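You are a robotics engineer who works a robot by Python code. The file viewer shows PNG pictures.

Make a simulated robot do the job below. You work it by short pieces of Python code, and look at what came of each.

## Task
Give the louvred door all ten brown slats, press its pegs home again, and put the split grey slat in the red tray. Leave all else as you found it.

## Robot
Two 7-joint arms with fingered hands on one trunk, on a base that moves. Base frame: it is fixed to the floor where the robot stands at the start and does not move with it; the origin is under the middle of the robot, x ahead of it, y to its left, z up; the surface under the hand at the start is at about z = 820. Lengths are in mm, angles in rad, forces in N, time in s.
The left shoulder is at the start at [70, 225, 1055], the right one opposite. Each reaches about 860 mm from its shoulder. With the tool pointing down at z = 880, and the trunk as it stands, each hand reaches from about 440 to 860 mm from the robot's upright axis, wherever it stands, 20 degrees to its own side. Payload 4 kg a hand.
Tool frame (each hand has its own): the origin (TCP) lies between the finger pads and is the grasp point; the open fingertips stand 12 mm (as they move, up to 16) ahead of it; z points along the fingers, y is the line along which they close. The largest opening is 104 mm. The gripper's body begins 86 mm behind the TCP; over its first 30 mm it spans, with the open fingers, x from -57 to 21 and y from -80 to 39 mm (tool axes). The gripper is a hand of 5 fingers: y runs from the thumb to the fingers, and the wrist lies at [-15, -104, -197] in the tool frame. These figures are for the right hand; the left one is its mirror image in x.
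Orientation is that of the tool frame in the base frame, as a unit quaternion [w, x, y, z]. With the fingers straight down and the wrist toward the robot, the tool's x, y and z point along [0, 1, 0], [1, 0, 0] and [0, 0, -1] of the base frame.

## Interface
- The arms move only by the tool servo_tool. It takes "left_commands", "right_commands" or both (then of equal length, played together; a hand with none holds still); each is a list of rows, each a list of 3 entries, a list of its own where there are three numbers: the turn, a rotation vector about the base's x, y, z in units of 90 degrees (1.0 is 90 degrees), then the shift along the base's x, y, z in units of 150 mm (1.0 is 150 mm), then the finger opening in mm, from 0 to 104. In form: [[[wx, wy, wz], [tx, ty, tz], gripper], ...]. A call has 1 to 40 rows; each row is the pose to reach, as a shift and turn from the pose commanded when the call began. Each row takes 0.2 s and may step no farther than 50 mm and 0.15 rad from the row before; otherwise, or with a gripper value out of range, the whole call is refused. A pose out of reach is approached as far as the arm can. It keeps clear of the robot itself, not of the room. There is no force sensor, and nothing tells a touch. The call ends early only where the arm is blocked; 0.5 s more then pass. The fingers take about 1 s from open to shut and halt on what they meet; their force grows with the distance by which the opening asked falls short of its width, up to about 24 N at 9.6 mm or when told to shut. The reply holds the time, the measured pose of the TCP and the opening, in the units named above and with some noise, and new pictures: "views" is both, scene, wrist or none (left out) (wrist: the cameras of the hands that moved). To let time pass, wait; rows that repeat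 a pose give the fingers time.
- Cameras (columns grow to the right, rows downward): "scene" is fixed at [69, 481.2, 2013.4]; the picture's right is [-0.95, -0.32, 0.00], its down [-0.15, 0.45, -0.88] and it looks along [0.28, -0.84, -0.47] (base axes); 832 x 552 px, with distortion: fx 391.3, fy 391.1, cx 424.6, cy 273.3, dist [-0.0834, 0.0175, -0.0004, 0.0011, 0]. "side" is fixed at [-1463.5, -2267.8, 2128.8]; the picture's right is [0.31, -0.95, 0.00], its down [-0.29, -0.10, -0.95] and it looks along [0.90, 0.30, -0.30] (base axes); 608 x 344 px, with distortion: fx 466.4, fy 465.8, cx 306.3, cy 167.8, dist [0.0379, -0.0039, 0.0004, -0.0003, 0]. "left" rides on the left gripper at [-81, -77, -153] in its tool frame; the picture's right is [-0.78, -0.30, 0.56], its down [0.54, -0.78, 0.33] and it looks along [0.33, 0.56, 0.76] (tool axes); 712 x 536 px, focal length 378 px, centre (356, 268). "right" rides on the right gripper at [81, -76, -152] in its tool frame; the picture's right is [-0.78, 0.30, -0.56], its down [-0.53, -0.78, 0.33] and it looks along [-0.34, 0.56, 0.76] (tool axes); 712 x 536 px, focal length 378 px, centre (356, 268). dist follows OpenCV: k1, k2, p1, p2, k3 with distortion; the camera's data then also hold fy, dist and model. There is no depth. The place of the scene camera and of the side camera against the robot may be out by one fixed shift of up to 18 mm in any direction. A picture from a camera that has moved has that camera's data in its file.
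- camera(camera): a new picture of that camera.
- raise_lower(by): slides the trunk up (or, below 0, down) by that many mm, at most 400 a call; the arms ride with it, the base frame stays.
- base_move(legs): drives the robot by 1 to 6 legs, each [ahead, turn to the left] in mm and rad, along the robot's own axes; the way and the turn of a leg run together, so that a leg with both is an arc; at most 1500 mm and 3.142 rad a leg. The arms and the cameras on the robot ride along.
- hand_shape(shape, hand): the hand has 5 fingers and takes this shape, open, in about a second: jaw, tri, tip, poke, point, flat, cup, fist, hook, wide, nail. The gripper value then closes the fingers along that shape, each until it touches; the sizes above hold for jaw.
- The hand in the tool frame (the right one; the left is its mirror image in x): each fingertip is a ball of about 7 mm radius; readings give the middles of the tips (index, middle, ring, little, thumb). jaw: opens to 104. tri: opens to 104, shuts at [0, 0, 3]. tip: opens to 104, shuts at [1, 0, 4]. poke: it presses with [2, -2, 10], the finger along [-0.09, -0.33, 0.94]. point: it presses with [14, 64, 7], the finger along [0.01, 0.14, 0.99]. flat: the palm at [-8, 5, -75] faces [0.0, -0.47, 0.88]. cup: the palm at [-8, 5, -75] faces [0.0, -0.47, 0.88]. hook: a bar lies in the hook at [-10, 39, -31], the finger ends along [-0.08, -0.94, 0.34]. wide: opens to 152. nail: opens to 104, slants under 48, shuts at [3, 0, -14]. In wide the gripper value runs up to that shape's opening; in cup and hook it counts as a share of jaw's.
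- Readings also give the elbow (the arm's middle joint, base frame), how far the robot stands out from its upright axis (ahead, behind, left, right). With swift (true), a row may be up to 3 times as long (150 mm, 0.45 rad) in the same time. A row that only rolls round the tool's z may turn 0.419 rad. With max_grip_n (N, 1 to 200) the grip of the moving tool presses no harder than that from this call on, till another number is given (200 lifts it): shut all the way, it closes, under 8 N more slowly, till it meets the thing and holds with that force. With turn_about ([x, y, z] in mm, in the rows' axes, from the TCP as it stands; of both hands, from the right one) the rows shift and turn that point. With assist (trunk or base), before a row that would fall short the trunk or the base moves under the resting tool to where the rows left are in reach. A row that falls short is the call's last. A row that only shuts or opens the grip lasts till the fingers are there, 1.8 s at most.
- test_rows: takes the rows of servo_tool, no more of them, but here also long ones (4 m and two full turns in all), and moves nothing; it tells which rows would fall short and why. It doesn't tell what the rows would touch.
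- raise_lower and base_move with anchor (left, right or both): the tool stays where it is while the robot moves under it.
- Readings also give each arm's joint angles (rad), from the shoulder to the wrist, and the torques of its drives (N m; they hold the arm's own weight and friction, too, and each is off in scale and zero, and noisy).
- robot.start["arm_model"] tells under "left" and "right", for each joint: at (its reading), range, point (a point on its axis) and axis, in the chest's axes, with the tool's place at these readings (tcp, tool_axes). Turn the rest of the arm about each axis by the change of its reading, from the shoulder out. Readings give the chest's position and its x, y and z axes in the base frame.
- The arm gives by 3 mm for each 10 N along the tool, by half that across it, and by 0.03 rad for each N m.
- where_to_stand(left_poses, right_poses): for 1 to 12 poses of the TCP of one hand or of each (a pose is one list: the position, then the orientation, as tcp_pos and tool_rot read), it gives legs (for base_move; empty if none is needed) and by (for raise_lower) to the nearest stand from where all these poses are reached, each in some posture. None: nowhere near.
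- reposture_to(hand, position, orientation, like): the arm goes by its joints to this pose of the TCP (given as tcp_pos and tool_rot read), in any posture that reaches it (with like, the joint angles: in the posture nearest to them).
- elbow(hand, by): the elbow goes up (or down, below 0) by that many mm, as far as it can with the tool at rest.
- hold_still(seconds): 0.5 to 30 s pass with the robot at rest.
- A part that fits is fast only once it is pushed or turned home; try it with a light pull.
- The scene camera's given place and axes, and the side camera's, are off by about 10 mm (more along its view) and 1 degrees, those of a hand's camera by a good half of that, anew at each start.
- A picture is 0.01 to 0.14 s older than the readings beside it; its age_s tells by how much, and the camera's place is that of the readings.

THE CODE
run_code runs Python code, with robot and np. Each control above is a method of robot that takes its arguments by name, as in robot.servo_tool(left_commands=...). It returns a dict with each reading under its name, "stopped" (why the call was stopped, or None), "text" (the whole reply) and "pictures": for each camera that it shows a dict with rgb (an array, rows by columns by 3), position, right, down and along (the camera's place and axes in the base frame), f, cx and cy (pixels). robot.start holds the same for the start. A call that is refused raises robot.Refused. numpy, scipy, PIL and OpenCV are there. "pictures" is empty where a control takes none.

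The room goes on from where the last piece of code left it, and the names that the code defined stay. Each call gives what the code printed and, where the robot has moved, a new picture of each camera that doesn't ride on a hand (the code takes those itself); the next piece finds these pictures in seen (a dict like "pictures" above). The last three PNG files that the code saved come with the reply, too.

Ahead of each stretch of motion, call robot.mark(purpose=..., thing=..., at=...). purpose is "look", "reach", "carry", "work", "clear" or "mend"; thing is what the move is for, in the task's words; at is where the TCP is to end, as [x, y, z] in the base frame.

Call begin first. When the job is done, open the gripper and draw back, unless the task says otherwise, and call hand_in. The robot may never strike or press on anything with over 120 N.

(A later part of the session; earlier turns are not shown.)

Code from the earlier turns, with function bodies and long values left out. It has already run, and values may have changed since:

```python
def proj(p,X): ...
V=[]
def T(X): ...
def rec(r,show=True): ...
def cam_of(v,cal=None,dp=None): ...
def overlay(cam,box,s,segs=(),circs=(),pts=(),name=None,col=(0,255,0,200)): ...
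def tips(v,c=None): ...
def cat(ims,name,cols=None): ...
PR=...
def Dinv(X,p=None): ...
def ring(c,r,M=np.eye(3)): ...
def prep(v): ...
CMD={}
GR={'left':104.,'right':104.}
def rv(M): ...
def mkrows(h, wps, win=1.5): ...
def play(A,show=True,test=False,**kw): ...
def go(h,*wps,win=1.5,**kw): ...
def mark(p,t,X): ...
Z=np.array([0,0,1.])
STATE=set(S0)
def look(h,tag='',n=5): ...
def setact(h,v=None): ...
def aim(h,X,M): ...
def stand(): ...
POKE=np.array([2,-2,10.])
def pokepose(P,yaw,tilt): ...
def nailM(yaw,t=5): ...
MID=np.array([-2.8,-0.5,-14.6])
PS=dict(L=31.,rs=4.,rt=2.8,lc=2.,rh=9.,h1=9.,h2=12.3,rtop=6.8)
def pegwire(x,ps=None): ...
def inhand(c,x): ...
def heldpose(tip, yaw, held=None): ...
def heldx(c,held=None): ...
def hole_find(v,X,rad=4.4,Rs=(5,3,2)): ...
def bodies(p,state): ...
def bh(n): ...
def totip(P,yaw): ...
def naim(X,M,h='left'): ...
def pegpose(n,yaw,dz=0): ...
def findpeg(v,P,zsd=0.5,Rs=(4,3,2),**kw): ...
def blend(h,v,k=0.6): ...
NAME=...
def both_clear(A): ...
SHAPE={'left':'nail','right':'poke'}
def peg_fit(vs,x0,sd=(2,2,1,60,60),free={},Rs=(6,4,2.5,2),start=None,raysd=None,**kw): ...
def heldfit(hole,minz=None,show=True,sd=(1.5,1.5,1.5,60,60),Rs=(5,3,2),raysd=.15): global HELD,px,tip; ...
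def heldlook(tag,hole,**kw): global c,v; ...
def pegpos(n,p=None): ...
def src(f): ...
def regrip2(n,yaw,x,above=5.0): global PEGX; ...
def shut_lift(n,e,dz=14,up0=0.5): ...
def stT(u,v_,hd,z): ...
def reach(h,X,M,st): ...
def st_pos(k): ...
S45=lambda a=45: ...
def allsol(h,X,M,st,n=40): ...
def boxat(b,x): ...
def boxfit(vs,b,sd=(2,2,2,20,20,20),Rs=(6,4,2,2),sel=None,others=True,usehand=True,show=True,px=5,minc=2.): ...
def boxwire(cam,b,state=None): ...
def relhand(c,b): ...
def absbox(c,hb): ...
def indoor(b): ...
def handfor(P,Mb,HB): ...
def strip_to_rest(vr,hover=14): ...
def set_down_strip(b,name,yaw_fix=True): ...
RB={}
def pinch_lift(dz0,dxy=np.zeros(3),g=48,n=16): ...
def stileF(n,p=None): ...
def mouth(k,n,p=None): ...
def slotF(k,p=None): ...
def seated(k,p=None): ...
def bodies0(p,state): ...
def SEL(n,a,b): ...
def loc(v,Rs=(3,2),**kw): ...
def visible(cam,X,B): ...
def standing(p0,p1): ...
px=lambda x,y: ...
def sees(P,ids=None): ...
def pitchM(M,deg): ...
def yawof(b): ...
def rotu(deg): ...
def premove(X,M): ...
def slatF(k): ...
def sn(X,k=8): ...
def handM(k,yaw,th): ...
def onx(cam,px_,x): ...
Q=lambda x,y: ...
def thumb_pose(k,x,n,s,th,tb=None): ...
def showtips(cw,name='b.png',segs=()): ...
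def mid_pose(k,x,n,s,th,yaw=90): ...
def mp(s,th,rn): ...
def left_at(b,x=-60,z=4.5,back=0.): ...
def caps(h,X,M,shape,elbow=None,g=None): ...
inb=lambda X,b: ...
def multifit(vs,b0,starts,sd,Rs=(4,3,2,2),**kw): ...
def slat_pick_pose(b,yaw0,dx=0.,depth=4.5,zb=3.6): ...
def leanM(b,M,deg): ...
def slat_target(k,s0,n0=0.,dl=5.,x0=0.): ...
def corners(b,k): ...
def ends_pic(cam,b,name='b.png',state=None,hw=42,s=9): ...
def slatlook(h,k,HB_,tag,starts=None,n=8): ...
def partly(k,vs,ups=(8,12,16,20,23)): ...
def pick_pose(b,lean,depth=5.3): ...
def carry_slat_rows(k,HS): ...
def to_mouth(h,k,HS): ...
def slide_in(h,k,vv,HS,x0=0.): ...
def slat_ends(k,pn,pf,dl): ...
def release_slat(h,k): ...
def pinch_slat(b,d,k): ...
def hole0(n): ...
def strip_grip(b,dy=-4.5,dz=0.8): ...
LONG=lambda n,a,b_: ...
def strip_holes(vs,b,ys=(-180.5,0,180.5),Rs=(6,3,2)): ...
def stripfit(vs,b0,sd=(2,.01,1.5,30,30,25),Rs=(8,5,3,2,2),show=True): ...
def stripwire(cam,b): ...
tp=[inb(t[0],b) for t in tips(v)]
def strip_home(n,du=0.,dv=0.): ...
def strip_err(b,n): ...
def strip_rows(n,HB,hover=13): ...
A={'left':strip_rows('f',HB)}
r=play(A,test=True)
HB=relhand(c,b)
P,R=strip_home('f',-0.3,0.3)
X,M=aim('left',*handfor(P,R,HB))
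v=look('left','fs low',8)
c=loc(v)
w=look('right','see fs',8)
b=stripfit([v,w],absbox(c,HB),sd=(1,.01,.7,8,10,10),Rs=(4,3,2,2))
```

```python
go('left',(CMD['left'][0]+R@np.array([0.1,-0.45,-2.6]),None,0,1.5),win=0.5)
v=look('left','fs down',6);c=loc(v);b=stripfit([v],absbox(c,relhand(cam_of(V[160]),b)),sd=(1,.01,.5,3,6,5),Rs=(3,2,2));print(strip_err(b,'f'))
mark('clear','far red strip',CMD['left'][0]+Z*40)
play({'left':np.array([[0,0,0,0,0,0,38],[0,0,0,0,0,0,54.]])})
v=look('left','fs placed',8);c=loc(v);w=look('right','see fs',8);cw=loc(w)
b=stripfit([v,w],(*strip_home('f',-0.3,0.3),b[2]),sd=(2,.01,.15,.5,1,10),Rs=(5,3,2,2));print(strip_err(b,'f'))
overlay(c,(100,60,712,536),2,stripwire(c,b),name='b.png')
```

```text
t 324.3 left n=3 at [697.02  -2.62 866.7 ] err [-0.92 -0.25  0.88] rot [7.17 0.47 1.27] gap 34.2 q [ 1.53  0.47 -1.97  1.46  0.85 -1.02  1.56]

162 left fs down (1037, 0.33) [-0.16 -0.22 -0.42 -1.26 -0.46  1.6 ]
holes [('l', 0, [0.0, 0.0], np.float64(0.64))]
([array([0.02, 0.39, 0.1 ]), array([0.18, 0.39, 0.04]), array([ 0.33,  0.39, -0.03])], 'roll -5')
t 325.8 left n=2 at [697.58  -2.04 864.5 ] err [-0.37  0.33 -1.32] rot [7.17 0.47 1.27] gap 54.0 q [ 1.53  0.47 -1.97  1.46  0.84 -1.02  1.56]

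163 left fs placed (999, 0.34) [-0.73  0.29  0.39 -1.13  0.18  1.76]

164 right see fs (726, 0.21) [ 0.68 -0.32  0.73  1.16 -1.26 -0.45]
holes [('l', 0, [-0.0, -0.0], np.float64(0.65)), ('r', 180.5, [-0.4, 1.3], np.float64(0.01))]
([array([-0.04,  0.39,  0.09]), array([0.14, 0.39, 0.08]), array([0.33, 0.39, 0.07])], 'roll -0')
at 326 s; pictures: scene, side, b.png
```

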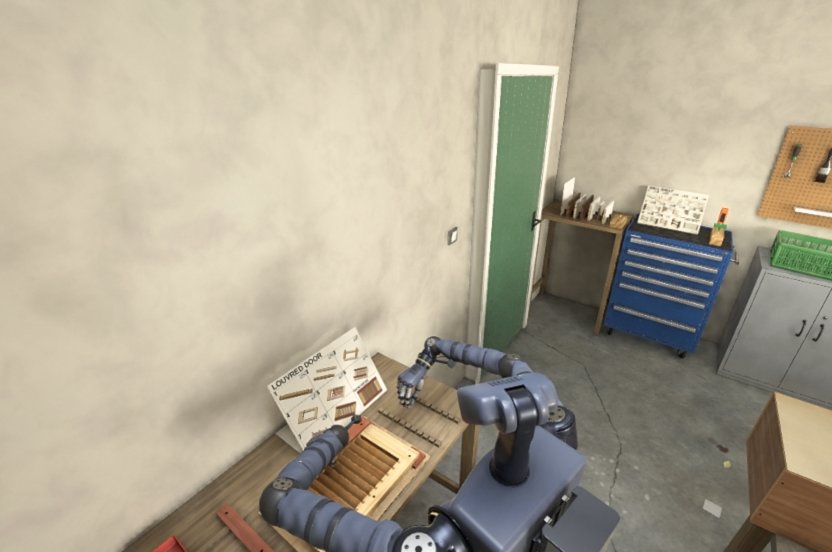

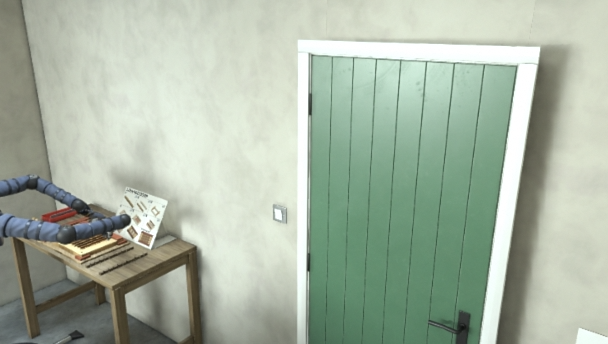

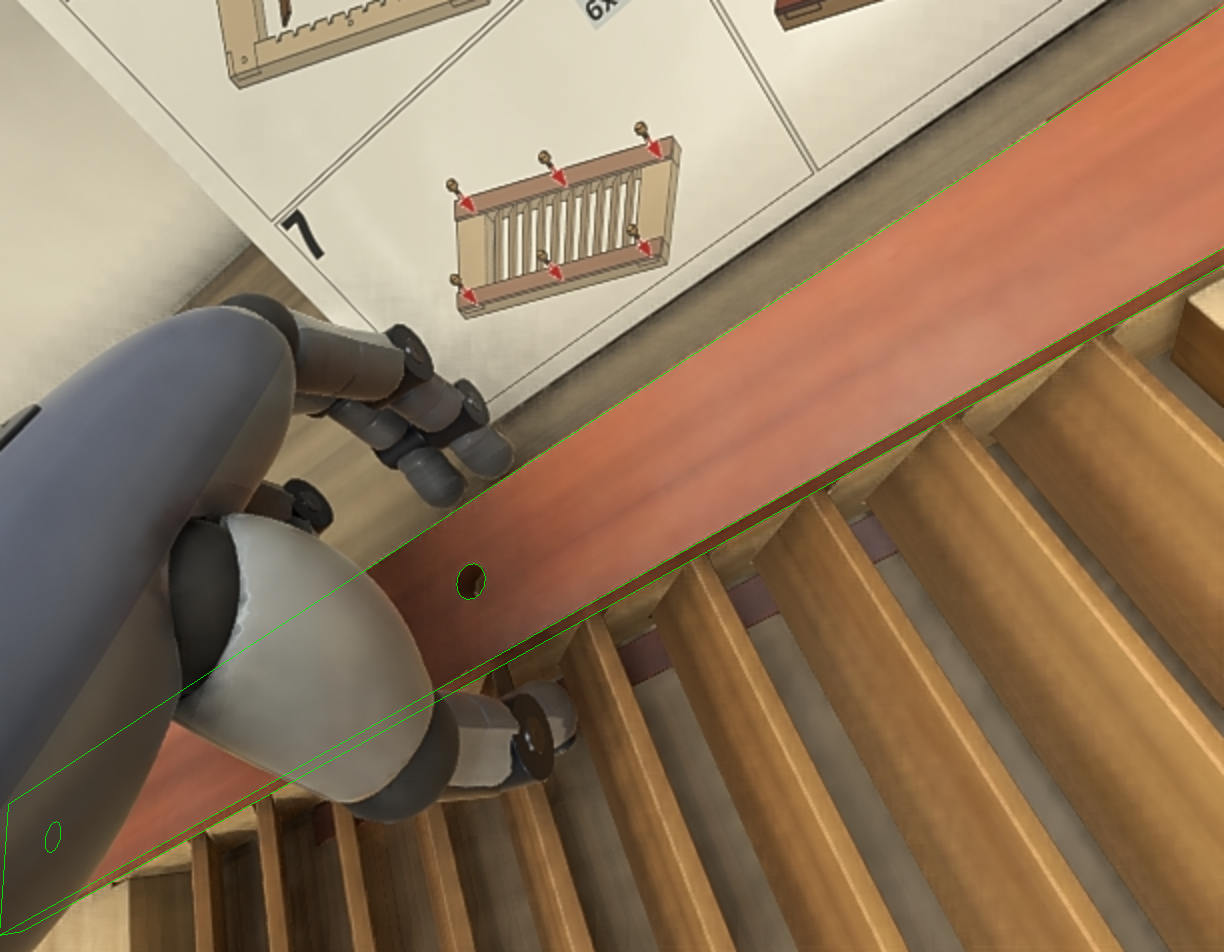

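```python
def store_strip(n,b):
    p_,a_=indoor(b);sg=1 if n=='f' else -1;PR[n+'su']=p_[0]-sg*PR['pu'];PR[n+'sv']=p_[1];PR[n+'sa']=a_[2];STATE.add(n+'s')
store_strip('f',b)
print('ridge of slat 5',Dinv(seated(5)[0]+seated(5)[1]@(seated(5)[2]*[-0.9,1,1]))-Dinv(hole0('nm')))
X,M=naim(*strip_grip(RB['ns'],7.3,1.3));mark('reach','near red strip',X);X0=CMD['left'][0]
A={'left':mkrows('left',[(X0+Z*32,None,54,14),(X0*0.85+X*0.15+Z*52,None,56,30),(X+Z*48,M,56,36),(X+Z*26,None,56,14)],2)};r=play(A,test=True)
if 'every row' in r['text']:
    play(A);v=look('left','over ns on rests');c=loc(v);RB['ns']=stripfit([v],RB['ns'],sd=(2,.01,.3,1,1,10));print(T(RB['ns'][0]))
    blend('left',v,0.8);X,M=aim('left',*strip_grip(RB['ns'],7.3,0.6))
    go('left',(X+Z*10,M,56,12),(X,None,54,6),win=1)
    v=look('left','at ns');c=loc(v);b=stripfit([v],RB['ns'],sd=(1,.01,.3,1,1,5));tp=[inb(t[0],b) for t in tips(v)];print(tp,inb(c['X']+c['M']@np.array([0,0,3.8]),b))
    overlay(c,(200,200,520,480),3,stripwire(c,b),tips(v),name='b.png')
```

```text
ridge of slat 5 [21.54  7.71 -0.42]
20 rows: every row is in reach
left fingertips at the last pose, as now bent (base frame): [[681.0, 74.0, 861.0], [698.0, 69.0, 861.0], [726.0, 103.0, 921.0], [737.0, 101.0, 927.0], [710.0, 137.0, 862.0]]
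t 330.2 left n=20 at [638.33 303.6  866.9 ] err [-1.5  -0.77  1.24] rot [ 0.42  1.46 -0.41] gap 54.4 q [ 1.41  1.11 -1.81  1.12  2.38 -1.15 -1.64]

165 left over ns on rests (696, 0.19) [-0.65 -1.24  0.34  1.11 -0.41  0.5 ]
holes [('l', 0, [0.0, -0.1], np.float64(0.64)), ('l', 180.5, [-0.1, 0.6], np.float64(0.12))]
[632.11 303.63 835.22]
t 331.4 left n=5 at [641.24 304.69 840.4 ] err [ 0.53 -0.47  2.01] rot [ 0.4   4.25 -0.  ] gap 54.5 q [ 1.33  1.08 -1.79  1.06  2.4  -1.13 -1.7 ]

166 left at ns (623, 0.16) [-0.93 -0.32 -0.72  0.81  0.23 -0.33]
holes [('l', 0, [0.0, 0.0], np.float64(0.73))]
[array([35.09, -0.81, -0.06]), array([32.97, 17.78, -1.03]), array([-7.72, 33.35, 58.27]), array([-10.04,  44.17,  65.23]), array([-35.52,   8.42,   0.42])] [-0.72  8.15 -0.14]
at 331 s; pictures: scene, side, b.png
```

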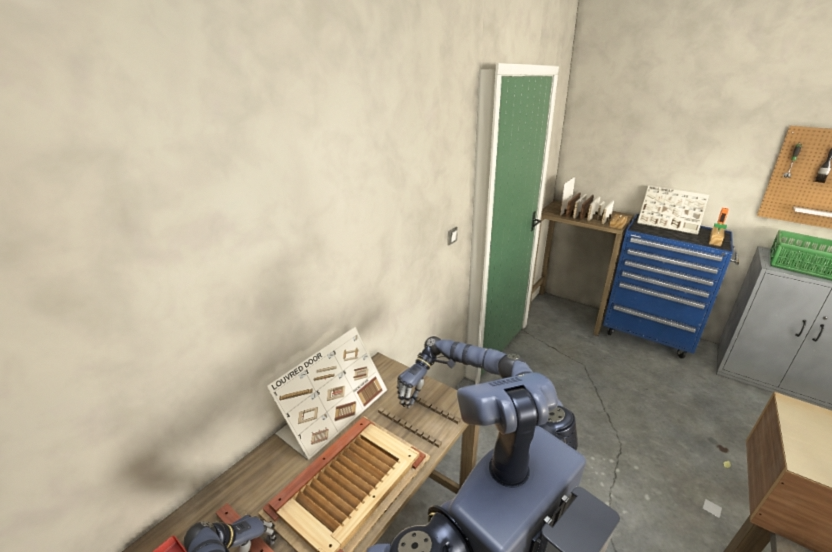

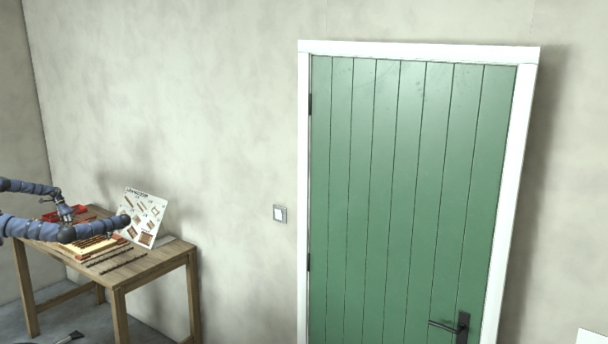

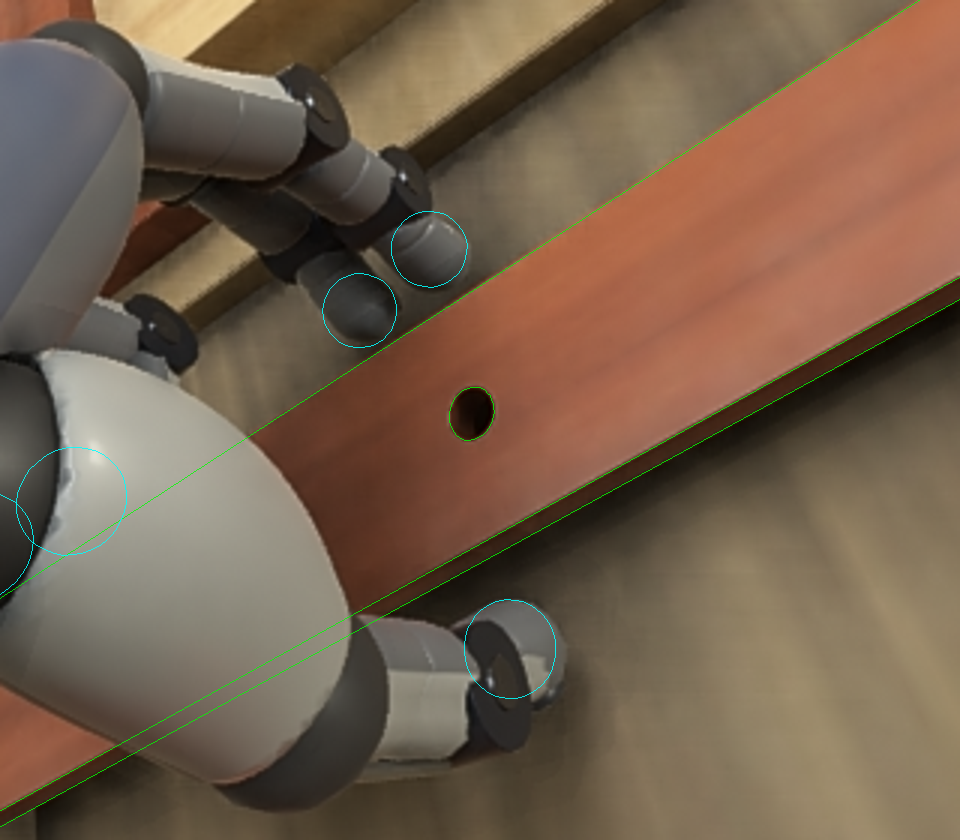

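```python
mark('carry','near red strip',strip_home('n')[0])
pinch_lift(2.4,dxy=b[1][:,1]*-0.7,g=48,n=18)
v=look('left','ns lifted');c=loc(v);b=stripfit([v],(b[0]+Z*22,b[1],b[2]),sd=(3,.01,2,30,30,30));HB=relhand(c,b);print(HB)
A={'left':strip_rows('n',HB,14)};r=play(A,test=True)
if 'every row' in r['text'] and abs(HB[0][2]-4.5)<3:
    play(A);v=look('left','ns over stile',8);c=loc(v);w=look('right','see ns',8);cw=loc(w)
    b=stripfit([v,w],absbox(c,HB),sd=(1.5,.01,1,20,20,25));print(strip_err(b,'n'),relhand(c,b))
    cat([overlay(c,(0,0,712,536),1.3,stripwire(c,b)),overlay(cw,(110,50,390,310),3,stripwire(cw,b))],'b.png')
```

```text
t 333.8 left n=6 at [637.59 304.31 863.9 ] err [-2.42 -0.86  1.11] rot [ 2.67  2.56 -0.  ] gap 34.5 q [ 1.41  1.11 -1.82  1.11  2.39 -1.14 -1.66]

167 left ns lifted (662, 0.17) [-0.4  -0.72 -0.53  0.38 -0.35  0.93]
holes [('l', 0, [-0.0, -0.0], np.float64(0.74))]
(array([-7.73, -0.82,  4.71]), array([[ 0.01,  1.  , -0.01],
       [ 1.  , -0.01,  0.02],
       [ 0.02, -0.01, -1.  ]]), array([ 20.09, 209.41,   3.72]))
20 rows: every row is in reach
left fingertips at the last pose, as now bent (base frame): [[479.0, -145.0, 877.0], [484.0, -128.0, 877.0], [460.0, -102.0, 944.0], [463.0, -91.0, 950.0], [435.0, -121.0, 877.0]]
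t 338.3 left n=20 at [477.38  10.53 879.2 ] err [ 0.16 -0.56 -1.88] rot [ 7.6  -0.6  -2.69] gap 34.1 q [ 1.35  0.62 -1.86  2.25  0.55 -1.6   1.95]

168 left ns over stile (1075, 0.15) [-0.08 -0.09  0.15  0.46  0.62  1.11]

169 right see ns (689, 0.23) [ 0.54 -0.26  0.78  1.14 -1.1  -0.14]
holes [('l', 0, [-0.1, -0.0], np.float64(0.73)), ('r', -180.5, [-0.0, 0.0], np.float64(0.15)), ('r', 0, [-0.1, 0.4], np.float64(0.03))]
([array([-0.09,  0.58,  9.34]), array([ 0.19,  0.57, 11.29]), array([ 0.46,  0.56, 13.24])], 'roll 1') (array([-7.54, -1.05,  5.16]), array([[ 0.01,  1.  , -0.02],
       [ 1.  , -0.01,  0.01],
       [ 0.01, -0.02, -1.  ]]), array([ 20.09, 209.41,   3.72]))
at 338 s; pictures: scene, side, b.png
```

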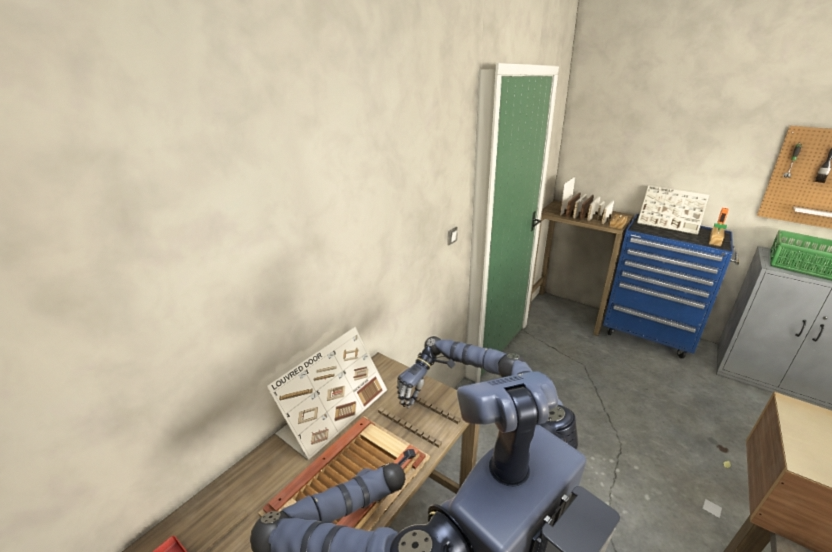

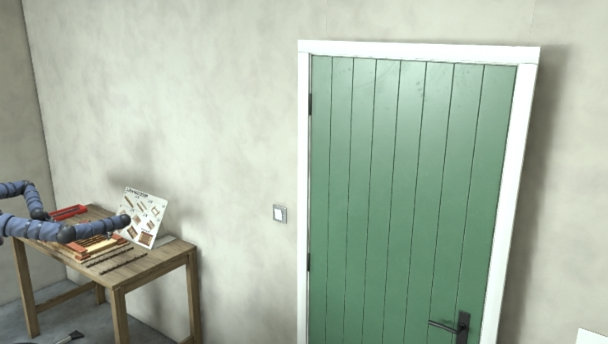

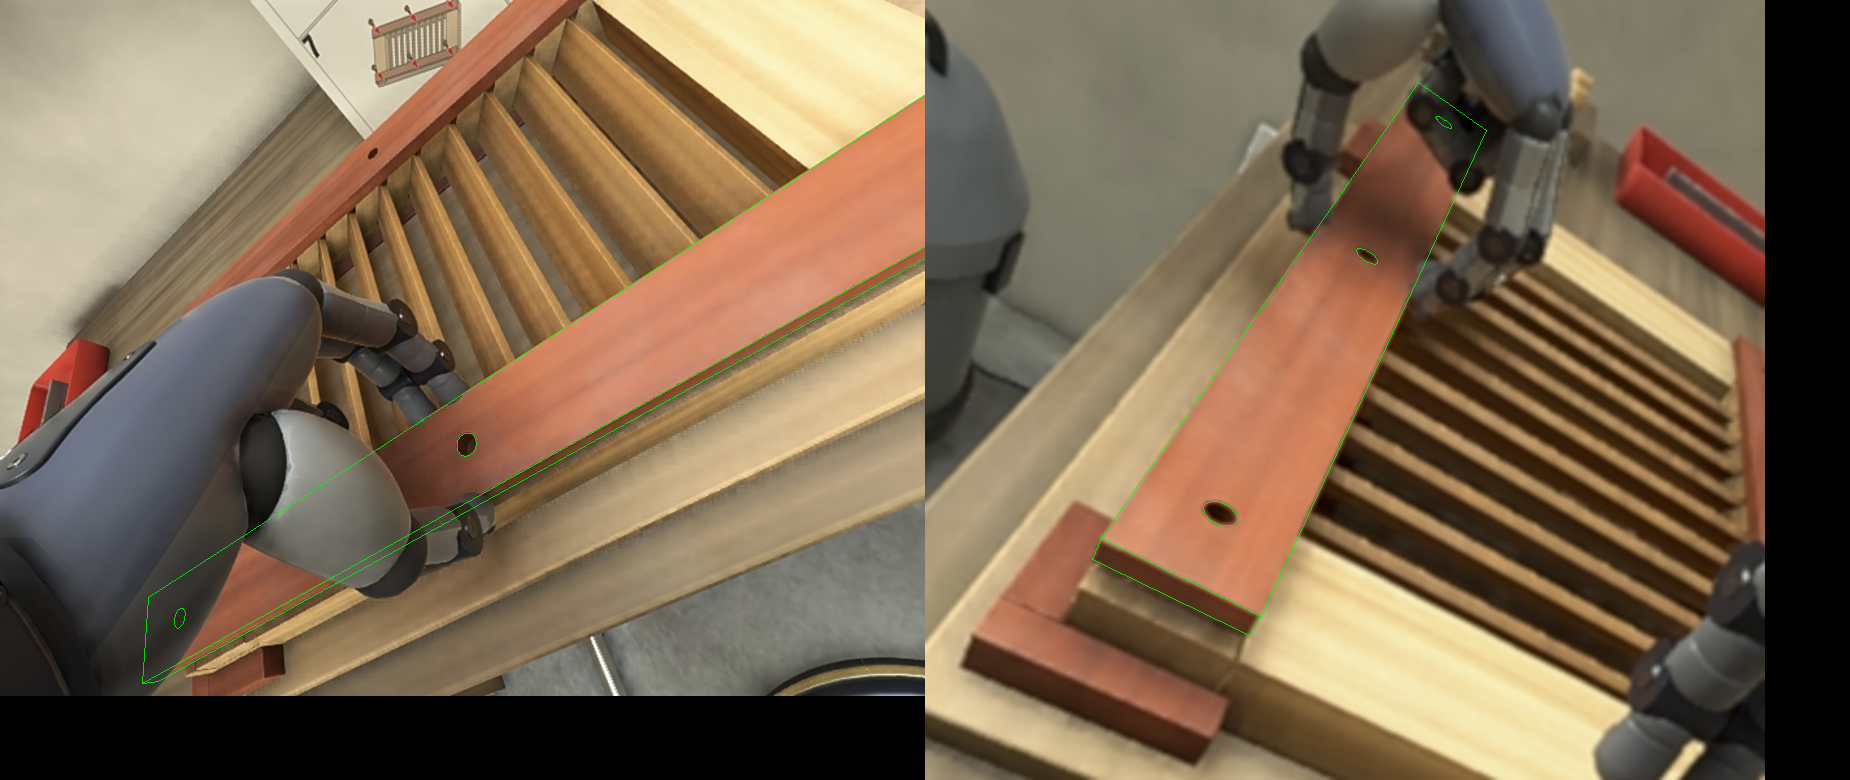

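```python
HB=relhand(c,b);blend('left',v,0.6)
P,R=strip_home('n',0.15,0.);X,M=aim('left',*handfor(P,R,HB))
go('left',(X+Z*6,M,0,3),(X+Z*1.2,None,0,2.5),win=1)
v=look('left','ns low',8);c=loc(v);w=look('right','see ns',8);cw=loc(w)
b=stripfit([v,w],absbox(c,HB),sd=(1,.01,.7,8,10,10),Rs=(4,3,2,2));HB=relhand(c,b);print(strip_err(b,'n'),HB[0])
overlay(cw,(110,50,390,310),3.5,stripwire(cw,b),name='b.png')
```

```text
t 339.7 left n=6 at [477.15  10.25 870.5 ] err [-0.19 -0.47  0.47] rot [ 4.18  3.17 -0.67] gap 34.0 q [ 1.36  0.63 -1.88  2.24  0.53 -1.57  1.97]

170 left ns low (1098, 0.16) [-0.29 -0.25 -0.31  0.64  0.63  0.41]

171 right see ns (691, 0.22) [ 0.69 -0.33  0.75  1.21 -1.19 -0.12]
holes [('l', 0, [-0.1, -0.0], np.float64(0.73)), ('r', -180.5, [-0.2, 0.0], np.float64(0.15)), ('r', 0, [-0.1, 0.3], np.float64(0.03))]
([array([-2.32,  0.78,  0.89]), array([-0.41,  0.77,  1.44]), array([1.5 , 0.76, 1.98])], 'roll 2') [-6.89 -1.09  5.36]
at 340 s; pictures: scene, side, b.png
```

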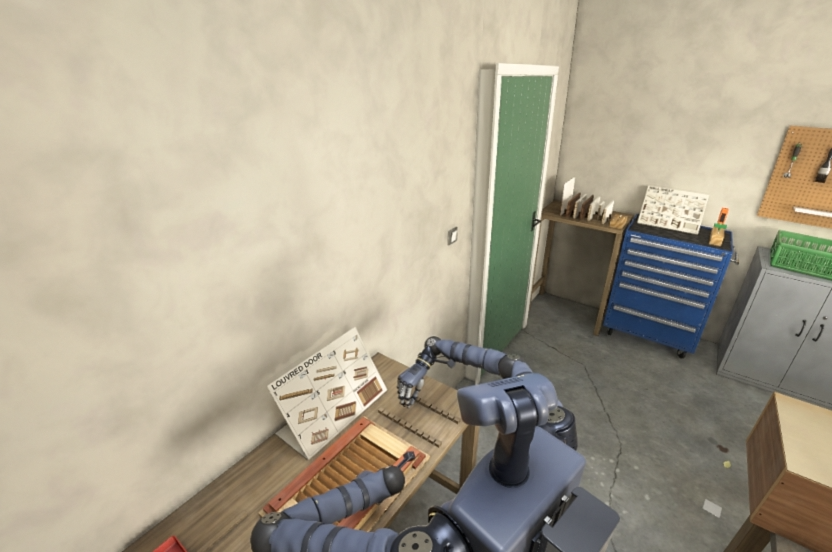

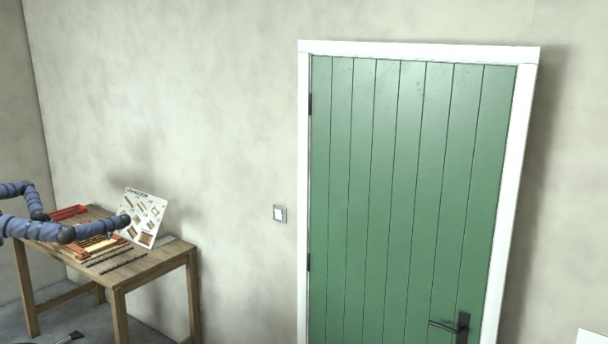

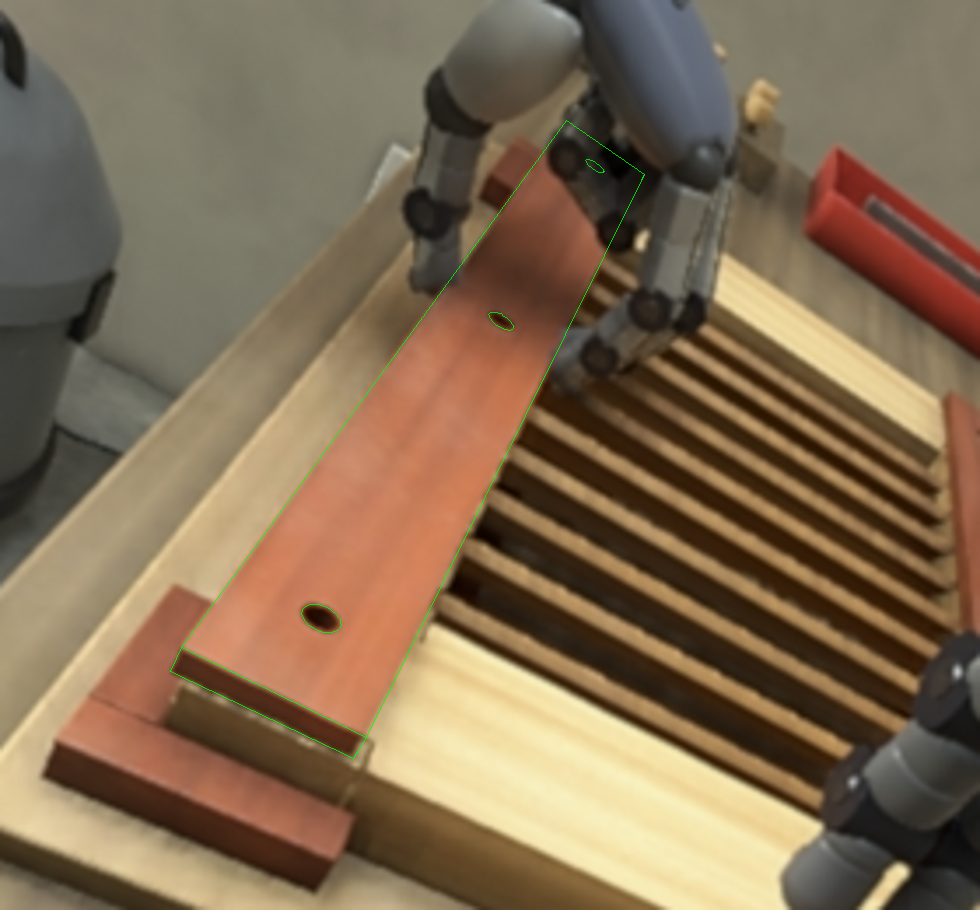

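```python
setact('left',v);X,M=aim('left',*handfor(P,R,HB))
go('left',(X+Z*1.2,M,0,1.0),(X-Z*0.4,None,0,1.5),win=0.8)
v=look('left','ns down',8);c=loc(v);w=look('right','see ns',8);cw=loc(w)
b=stripfit([v,w],absbox(c,HB),sd=(1,.01,.7,8,10,10),Rs=(4,3,2,2));HB=relhand(c,b);print(strip_err(b,'n'),HB[0])
```

```text
t 340.7 left n=3 at [475.35  10.33 868.1 ] err [-2.46  0.35 -0.07] rot [-2.02 -0.2   0.35] gap 34.0 q [ 1.35  0.62 -1.88  2.24  0.52 -1.58  1.99]

172 left ns down (1131, 0.17) [0.01 0.22 0.74 0.82 1.69 0.61]

173 right see ns (704, 0.24) [ 0.91 -0.37  0.6   0.74 -1.45 -0.2 ]
holes [('l', 0, [-0.0, -0.0], np.float64(0.73)), ('r', -180.5, [-0.1, -0.1], np.float64(0.15)), ('r', 0, [-0.2, 0.9], np.float64(0.03))]
([array([-0.29,  0.97,  0.38]), array([-0.44,  0.97,  0.37]), array([-0.58,  0.97,  0.36])], 'roll 3') [-6.68 -0.86  5.36]
at 341 s; pictures: scene, side
```

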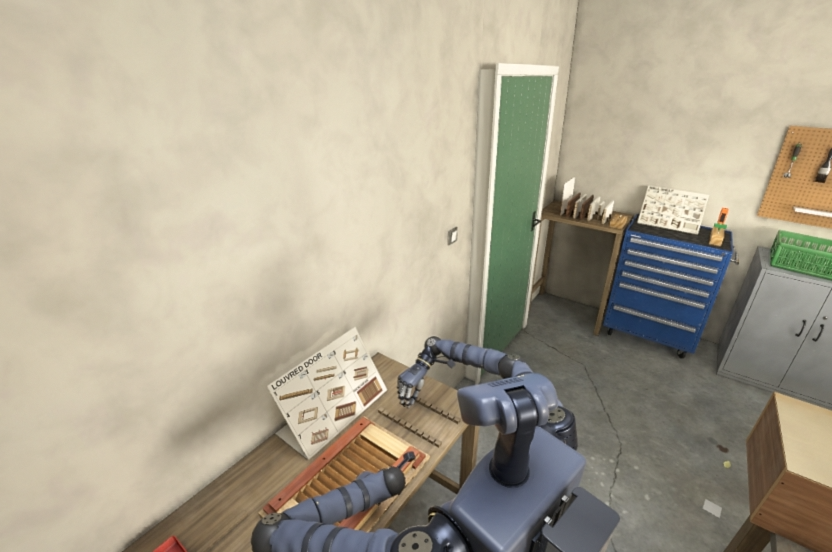

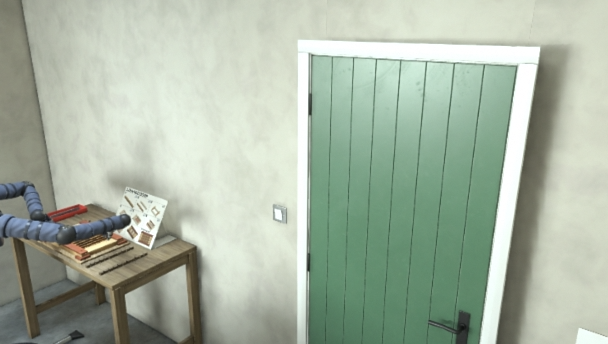

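```python
go('left',(CMD['left'][0]+R@np.array([0.6,-1.3,-0.2]),None,0,1.0),win=0.5)
v=look('left','ns down',6);c=loc(v);b=stripfit([v],absbox(c,HB),sd=(1,.01,.3,2,5,5),Rs=(3,2,2));print(strip_err(b,'n'))
mark('clear','near red strip',CMD['left'][0]+Z*40)
play({'left':np.array([[0,0,0,0,0,0,38],[0,0,0,0,0,0,54.]])})
v=look('left','ns placed',8);c=loc(v);w=look('right','see ns',8);cw=loc(w)
b=stripfit([v,w],(*strip_home('n',0,0.3),b[2]),sd=(2,.01,.15,.5,1,10),Rs=(5,3,2,2));print(strip_err(b,'n'))
cat([overlay(c,(150,0,712,536),1.6,stripwire(c,b)),overlay(cw,(110,50,390,310),3.3,stripwire(cw,b))],'b.png')
```

```text
t 341.3 left n=2 at [475.73   9.09 868.4 ] err [-2.67  0.41  0.43] rot [-0.82  1.4   0.34] gap 34.0 q [ 1.35  0.62 -1.88  2.24  0.52 -1.58  1.99]

174 left ns down (1123, 0.17) [-0.55 -0.58  0.49  1.03  1.17  0.11]
holes [('l', 0, [-0.1, -0.0], np.float64(0.73))]
([array([-0.39,  0.28,  0.24]), array([-0.46,  0.28,  0.36]), array([-0.53,  0.28,  0.47])], 'roll 4')
t 343.0 left n=2 at [476.27   9.36 866.6 ] err [-2.12  0.68 -1.37] rot [ 0.78  0.18 -1.24] gap 53.8 q [ 1.35  0.62 -1.88  2.24  0.52 -1.58  1.99]

175 left ns placed (1127, 0.19) [-0.22 -0.73  0.66  0.37  2.23  0.73]

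176 right see ns (707, 0.23) [ 0.62 -0.28  0.7   1.22 -1.37  0.32]
holes [('l', 0, [-0.0, -0.1], np.float64(0.73)), ('r', -180.5, [-0.2, 0.1], np.float64(0.15)), ('r', 0, [-0.3, 1.2], np.float64(0.03))]
([array([-0.34,  0.41,  0.06]), array([-0.27,  0.41,  0.05]), array([-0.19,  0.41,  0.05])], 'roll 0')
at 343 s; pictures: scene, side, b.png
```

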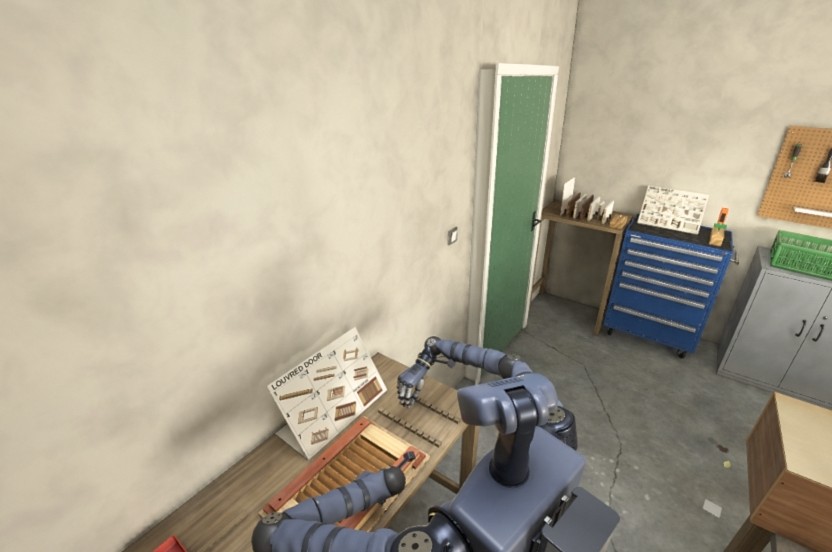

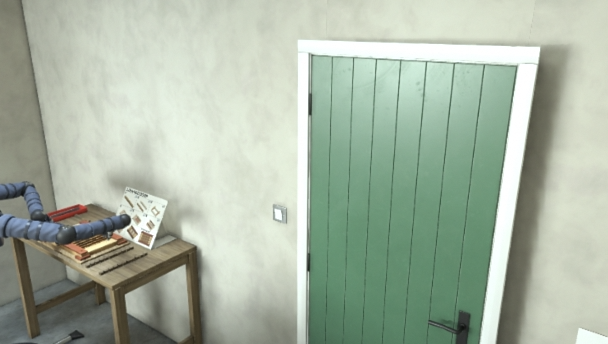

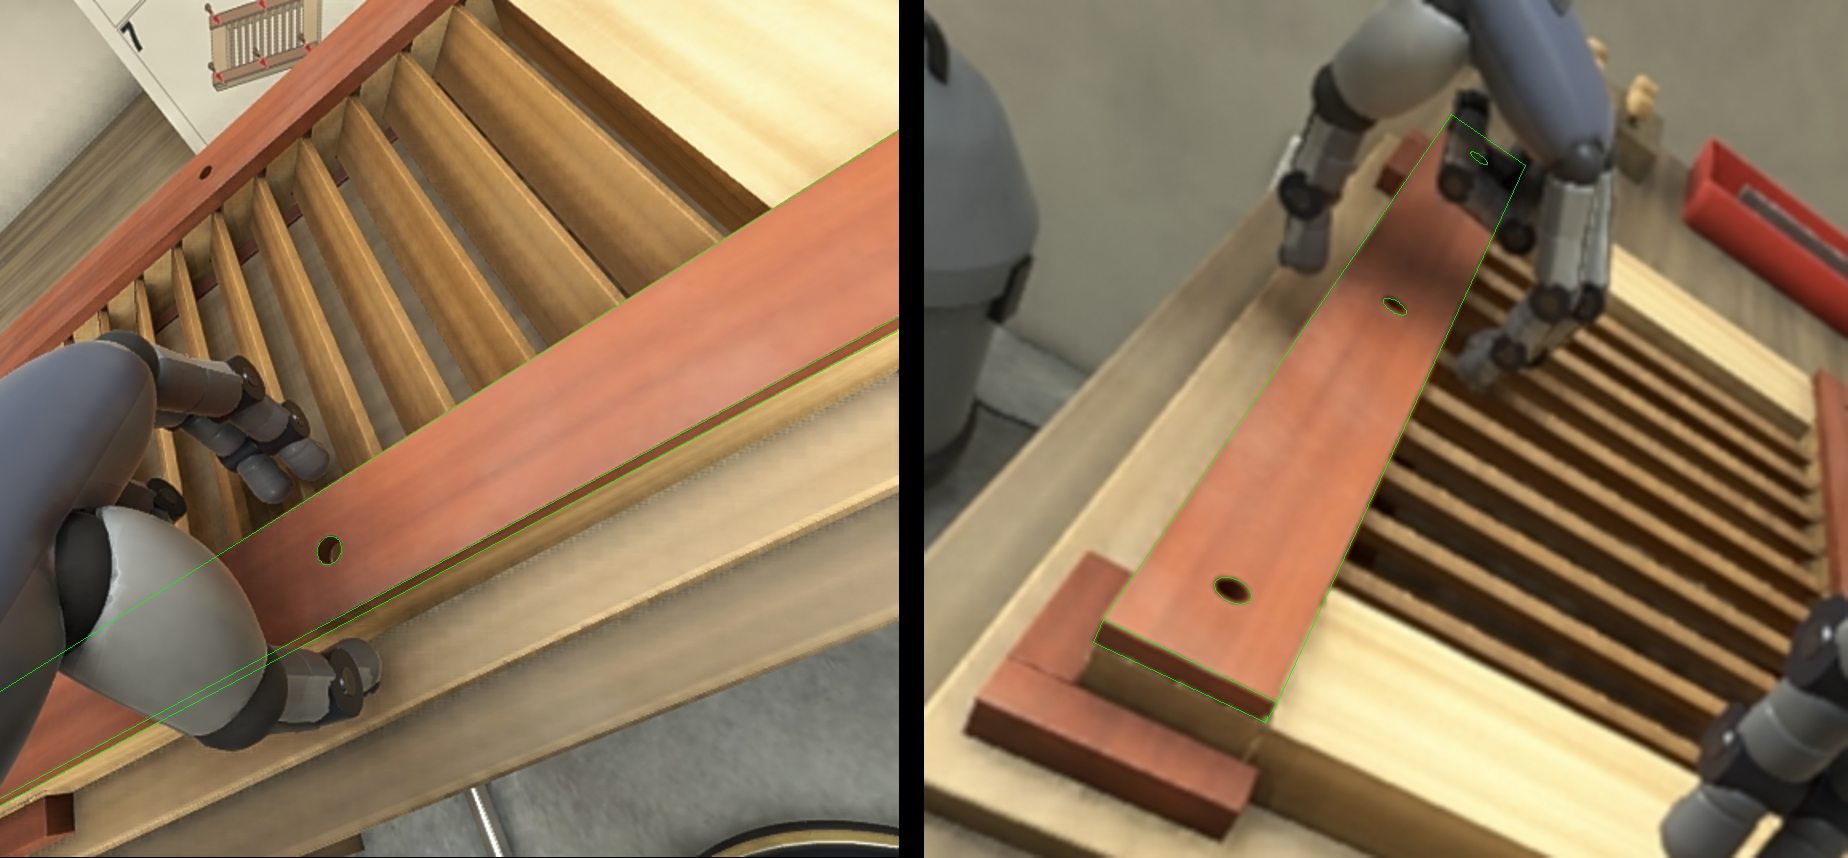

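```python
store_strip('n',b)
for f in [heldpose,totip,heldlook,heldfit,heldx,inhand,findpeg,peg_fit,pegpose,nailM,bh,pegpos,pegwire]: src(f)
print(PS,MID,POKE,NAME)
st=stand()
def shole(n):
    c_,M,h=bodies(PR,STATE)['strip'+n[0]];return c_+M@np.array([0,{'l':1,'m':0,'r':-1}[n[1]]*PR['pv'],h[2]])
for n in['nl','nm','nr','fl','fm','fr']:
    print(n,T(shole(n)),' R poke',['%d:%.2f'%(y,reach('right',*pokepose(shole(n)+Z*13,y,20),st)[0]) for y in(20,40,60,80)],' L',['%d:%.2f'%(y,reach('left',shole(n)+Z*10,nailM(y,4.5),st)[0]) for y in(-30,-45,-60)])
```

```text
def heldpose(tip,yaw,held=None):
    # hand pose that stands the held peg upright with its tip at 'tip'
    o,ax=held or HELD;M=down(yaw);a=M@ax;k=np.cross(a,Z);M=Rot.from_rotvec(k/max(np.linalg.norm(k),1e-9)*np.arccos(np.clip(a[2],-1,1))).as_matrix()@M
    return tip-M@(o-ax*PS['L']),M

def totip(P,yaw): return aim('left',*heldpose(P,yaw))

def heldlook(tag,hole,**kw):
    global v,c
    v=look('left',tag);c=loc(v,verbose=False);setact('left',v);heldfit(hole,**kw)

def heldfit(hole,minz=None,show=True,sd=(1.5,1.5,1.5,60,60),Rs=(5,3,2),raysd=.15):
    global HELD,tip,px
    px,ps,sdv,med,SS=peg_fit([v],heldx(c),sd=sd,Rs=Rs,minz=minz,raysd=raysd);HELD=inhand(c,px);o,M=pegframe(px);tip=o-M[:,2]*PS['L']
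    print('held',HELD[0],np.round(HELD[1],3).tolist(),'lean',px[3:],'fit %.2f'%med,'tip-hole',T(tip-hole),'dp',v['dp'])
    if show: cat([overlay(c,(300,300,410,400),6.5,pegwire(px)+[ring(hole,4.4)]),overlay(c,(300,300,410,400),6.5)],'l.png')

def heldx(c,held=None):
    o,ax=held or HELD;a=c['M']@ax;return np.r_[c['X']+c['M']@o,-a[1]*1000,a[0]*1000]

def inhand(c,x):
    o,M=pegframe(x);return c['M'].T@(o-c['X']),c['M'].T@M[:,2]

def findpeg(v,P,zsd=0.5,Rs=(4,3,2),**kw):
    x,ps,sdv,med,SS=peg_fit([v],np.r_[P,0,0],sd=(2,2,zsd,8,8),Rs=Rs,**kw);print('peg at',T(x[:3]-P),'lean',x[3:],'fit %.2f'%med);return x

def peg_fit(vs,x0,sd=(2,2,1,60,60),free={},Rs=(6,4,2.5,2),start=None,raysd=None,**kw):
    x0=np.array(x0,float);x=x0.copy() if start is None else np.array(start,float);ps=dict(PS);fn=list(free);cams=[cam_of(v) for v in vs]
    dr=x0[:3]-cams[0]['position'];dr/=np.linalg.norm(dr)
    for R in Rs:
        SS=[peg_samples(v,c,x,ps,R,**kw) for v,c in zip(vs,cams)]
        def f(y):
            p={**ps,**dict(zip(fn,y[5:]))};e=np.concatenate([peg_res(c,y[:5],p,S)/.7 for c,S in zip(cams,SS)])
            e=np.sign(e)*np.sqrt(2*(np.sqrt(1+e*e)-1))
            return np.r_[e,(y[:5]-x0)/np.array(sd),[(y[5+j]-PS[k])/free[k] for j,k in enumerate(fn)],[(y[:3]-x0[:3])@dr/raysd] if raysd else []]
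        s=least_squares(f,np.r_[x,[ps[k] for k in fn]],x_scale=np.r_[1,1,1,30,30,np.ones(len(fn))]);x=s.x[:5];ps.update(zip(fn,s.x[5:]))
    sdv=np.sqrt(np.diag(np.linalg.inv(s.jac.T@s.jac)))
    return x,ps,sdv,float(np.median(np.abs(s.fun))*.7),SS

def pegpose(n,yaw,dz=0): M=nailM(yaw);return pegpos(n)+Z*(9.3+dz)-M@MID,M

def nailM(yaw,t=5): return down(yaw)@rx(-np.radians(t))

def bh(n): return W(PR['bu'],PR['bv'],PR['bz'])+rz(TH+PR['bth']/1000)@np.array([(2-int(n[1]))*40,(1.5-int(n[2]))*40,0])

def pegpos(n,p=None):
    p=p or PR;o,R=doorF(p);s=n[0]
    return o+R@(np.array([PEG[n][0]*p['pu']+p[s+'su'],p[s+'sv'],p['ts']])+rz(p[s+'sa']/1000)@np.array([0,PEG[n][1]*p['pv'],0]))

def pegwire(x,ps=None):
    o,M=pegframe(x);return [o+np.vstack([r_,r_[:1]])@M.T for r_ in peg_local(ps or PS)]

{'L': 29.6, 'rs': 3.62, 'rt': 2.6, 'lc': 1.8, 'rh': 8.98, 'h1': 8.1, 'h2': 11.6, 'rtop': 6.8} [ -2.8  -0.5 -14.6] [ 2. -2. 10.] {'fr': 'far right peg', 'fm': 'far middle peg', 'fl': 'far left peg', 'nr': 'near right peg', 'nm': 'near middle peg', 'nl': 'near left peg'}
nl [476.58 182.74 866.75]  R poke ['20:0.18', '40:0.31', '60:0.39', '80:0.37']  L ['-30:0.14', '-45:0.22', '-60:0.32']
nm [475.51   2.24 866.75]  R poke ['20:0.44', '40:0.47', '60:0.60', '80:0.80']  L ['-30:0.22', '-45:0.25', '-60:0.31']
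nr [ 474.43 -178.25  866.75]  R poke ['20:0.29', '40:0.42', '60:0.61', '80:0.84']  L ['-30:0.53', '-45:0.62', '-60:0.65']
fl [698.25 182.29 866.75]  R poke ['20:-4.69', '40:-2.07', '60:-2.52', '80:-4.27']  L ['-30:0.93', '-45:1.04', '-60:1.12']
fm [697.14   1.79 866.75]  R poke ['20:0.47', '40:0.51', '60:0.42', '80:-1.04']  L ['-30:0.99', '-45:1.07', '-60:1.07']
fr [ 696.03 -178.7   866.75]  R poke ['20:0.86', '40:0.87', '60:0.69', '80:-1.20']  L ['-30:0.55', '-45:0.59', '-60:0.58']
at 343 s; pictures: none, as the robot has not moved
```

```python
BLK={'nm':'h31','nl':'h21','fl':'h11','fm':'h32','nr':'h22','fr':'h12'}
def blockpose(P,above=5.,yaw=-45): M=nailM(yaw,4.5);return np.array(P)+Z*above-M@MID,M
def bpeg(n): return bh(BLK[n])+Z*8.5
X,M=naim(*blockpose(bpeg('nm')));mark('reach',NAME['nm'],X);X0=CMD['left'][0];print(T(X))
A={'left':mkrows('left',[(X0+Z*32,None,54,14),(X0*0.88+X*0.12+Z*50,None,54,30),(X+Z*62,M,54,38)],2)};r=play(A,test=True)
if 'every row' in r['text']:
    play(A);r=rec(robot.hand_shape(shape='nail',hand='left'),False);GR['left']=104.;SHAPE['left']='nail'
    A={'left':mkrows('left',[(X+Z*48,None,30,20),(X+Z*24,None,25,12)],1)};r=play(A)
    v=look('left','over block');c=loc(v)
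    x=findpeg(v,bpeg('nm'),zsd=1.5,Rs=(6,4,3,2),minz=PR['bz']+1)
    overlay(c,(230,230,520,470),4,pegwire(x),tips(v),name='l.png')
```

```text
[474.16 524.56 841.63]
19 rows: every row is in reach
left fingertips at the last pose, as now bent (base frame): [[614.0, 330.0, 901.0], [630.0, 337.0, 902.0], [623.0, 384.0, 959.0], [632.0, 391.0, 964.0], [590.0, 394.0, 897.0]]
t 347.2 left n=19 at [473.43 523.49 903.1 ] err [-0.73 -1.07 -0.53] rot [-1.01 -2.61 -0.7 ] gap 53.8 q [ 1.65  1.94 -1.99  1.48  2.33 -0.95 -1.39]
t 350.0 left n=7 at [473.19 524.99 865.3 ] err [-0.97  0.43 -0.33] rot [ 0.02 -4.32 -0.62] gap 28.7 q [ 1.7   1.9  -2.14  1.43  2.42 -0.88 -1.49]

177 left over block (289, 0.16) [ 0.34 -0.89 -0.33  0.99  0.43 -0.13]
peg at [-0.14 -0.21  1.45] lean [ 2.26 11.15] fit 0.23
at 350 s; pictures: scene, side, l.png
```

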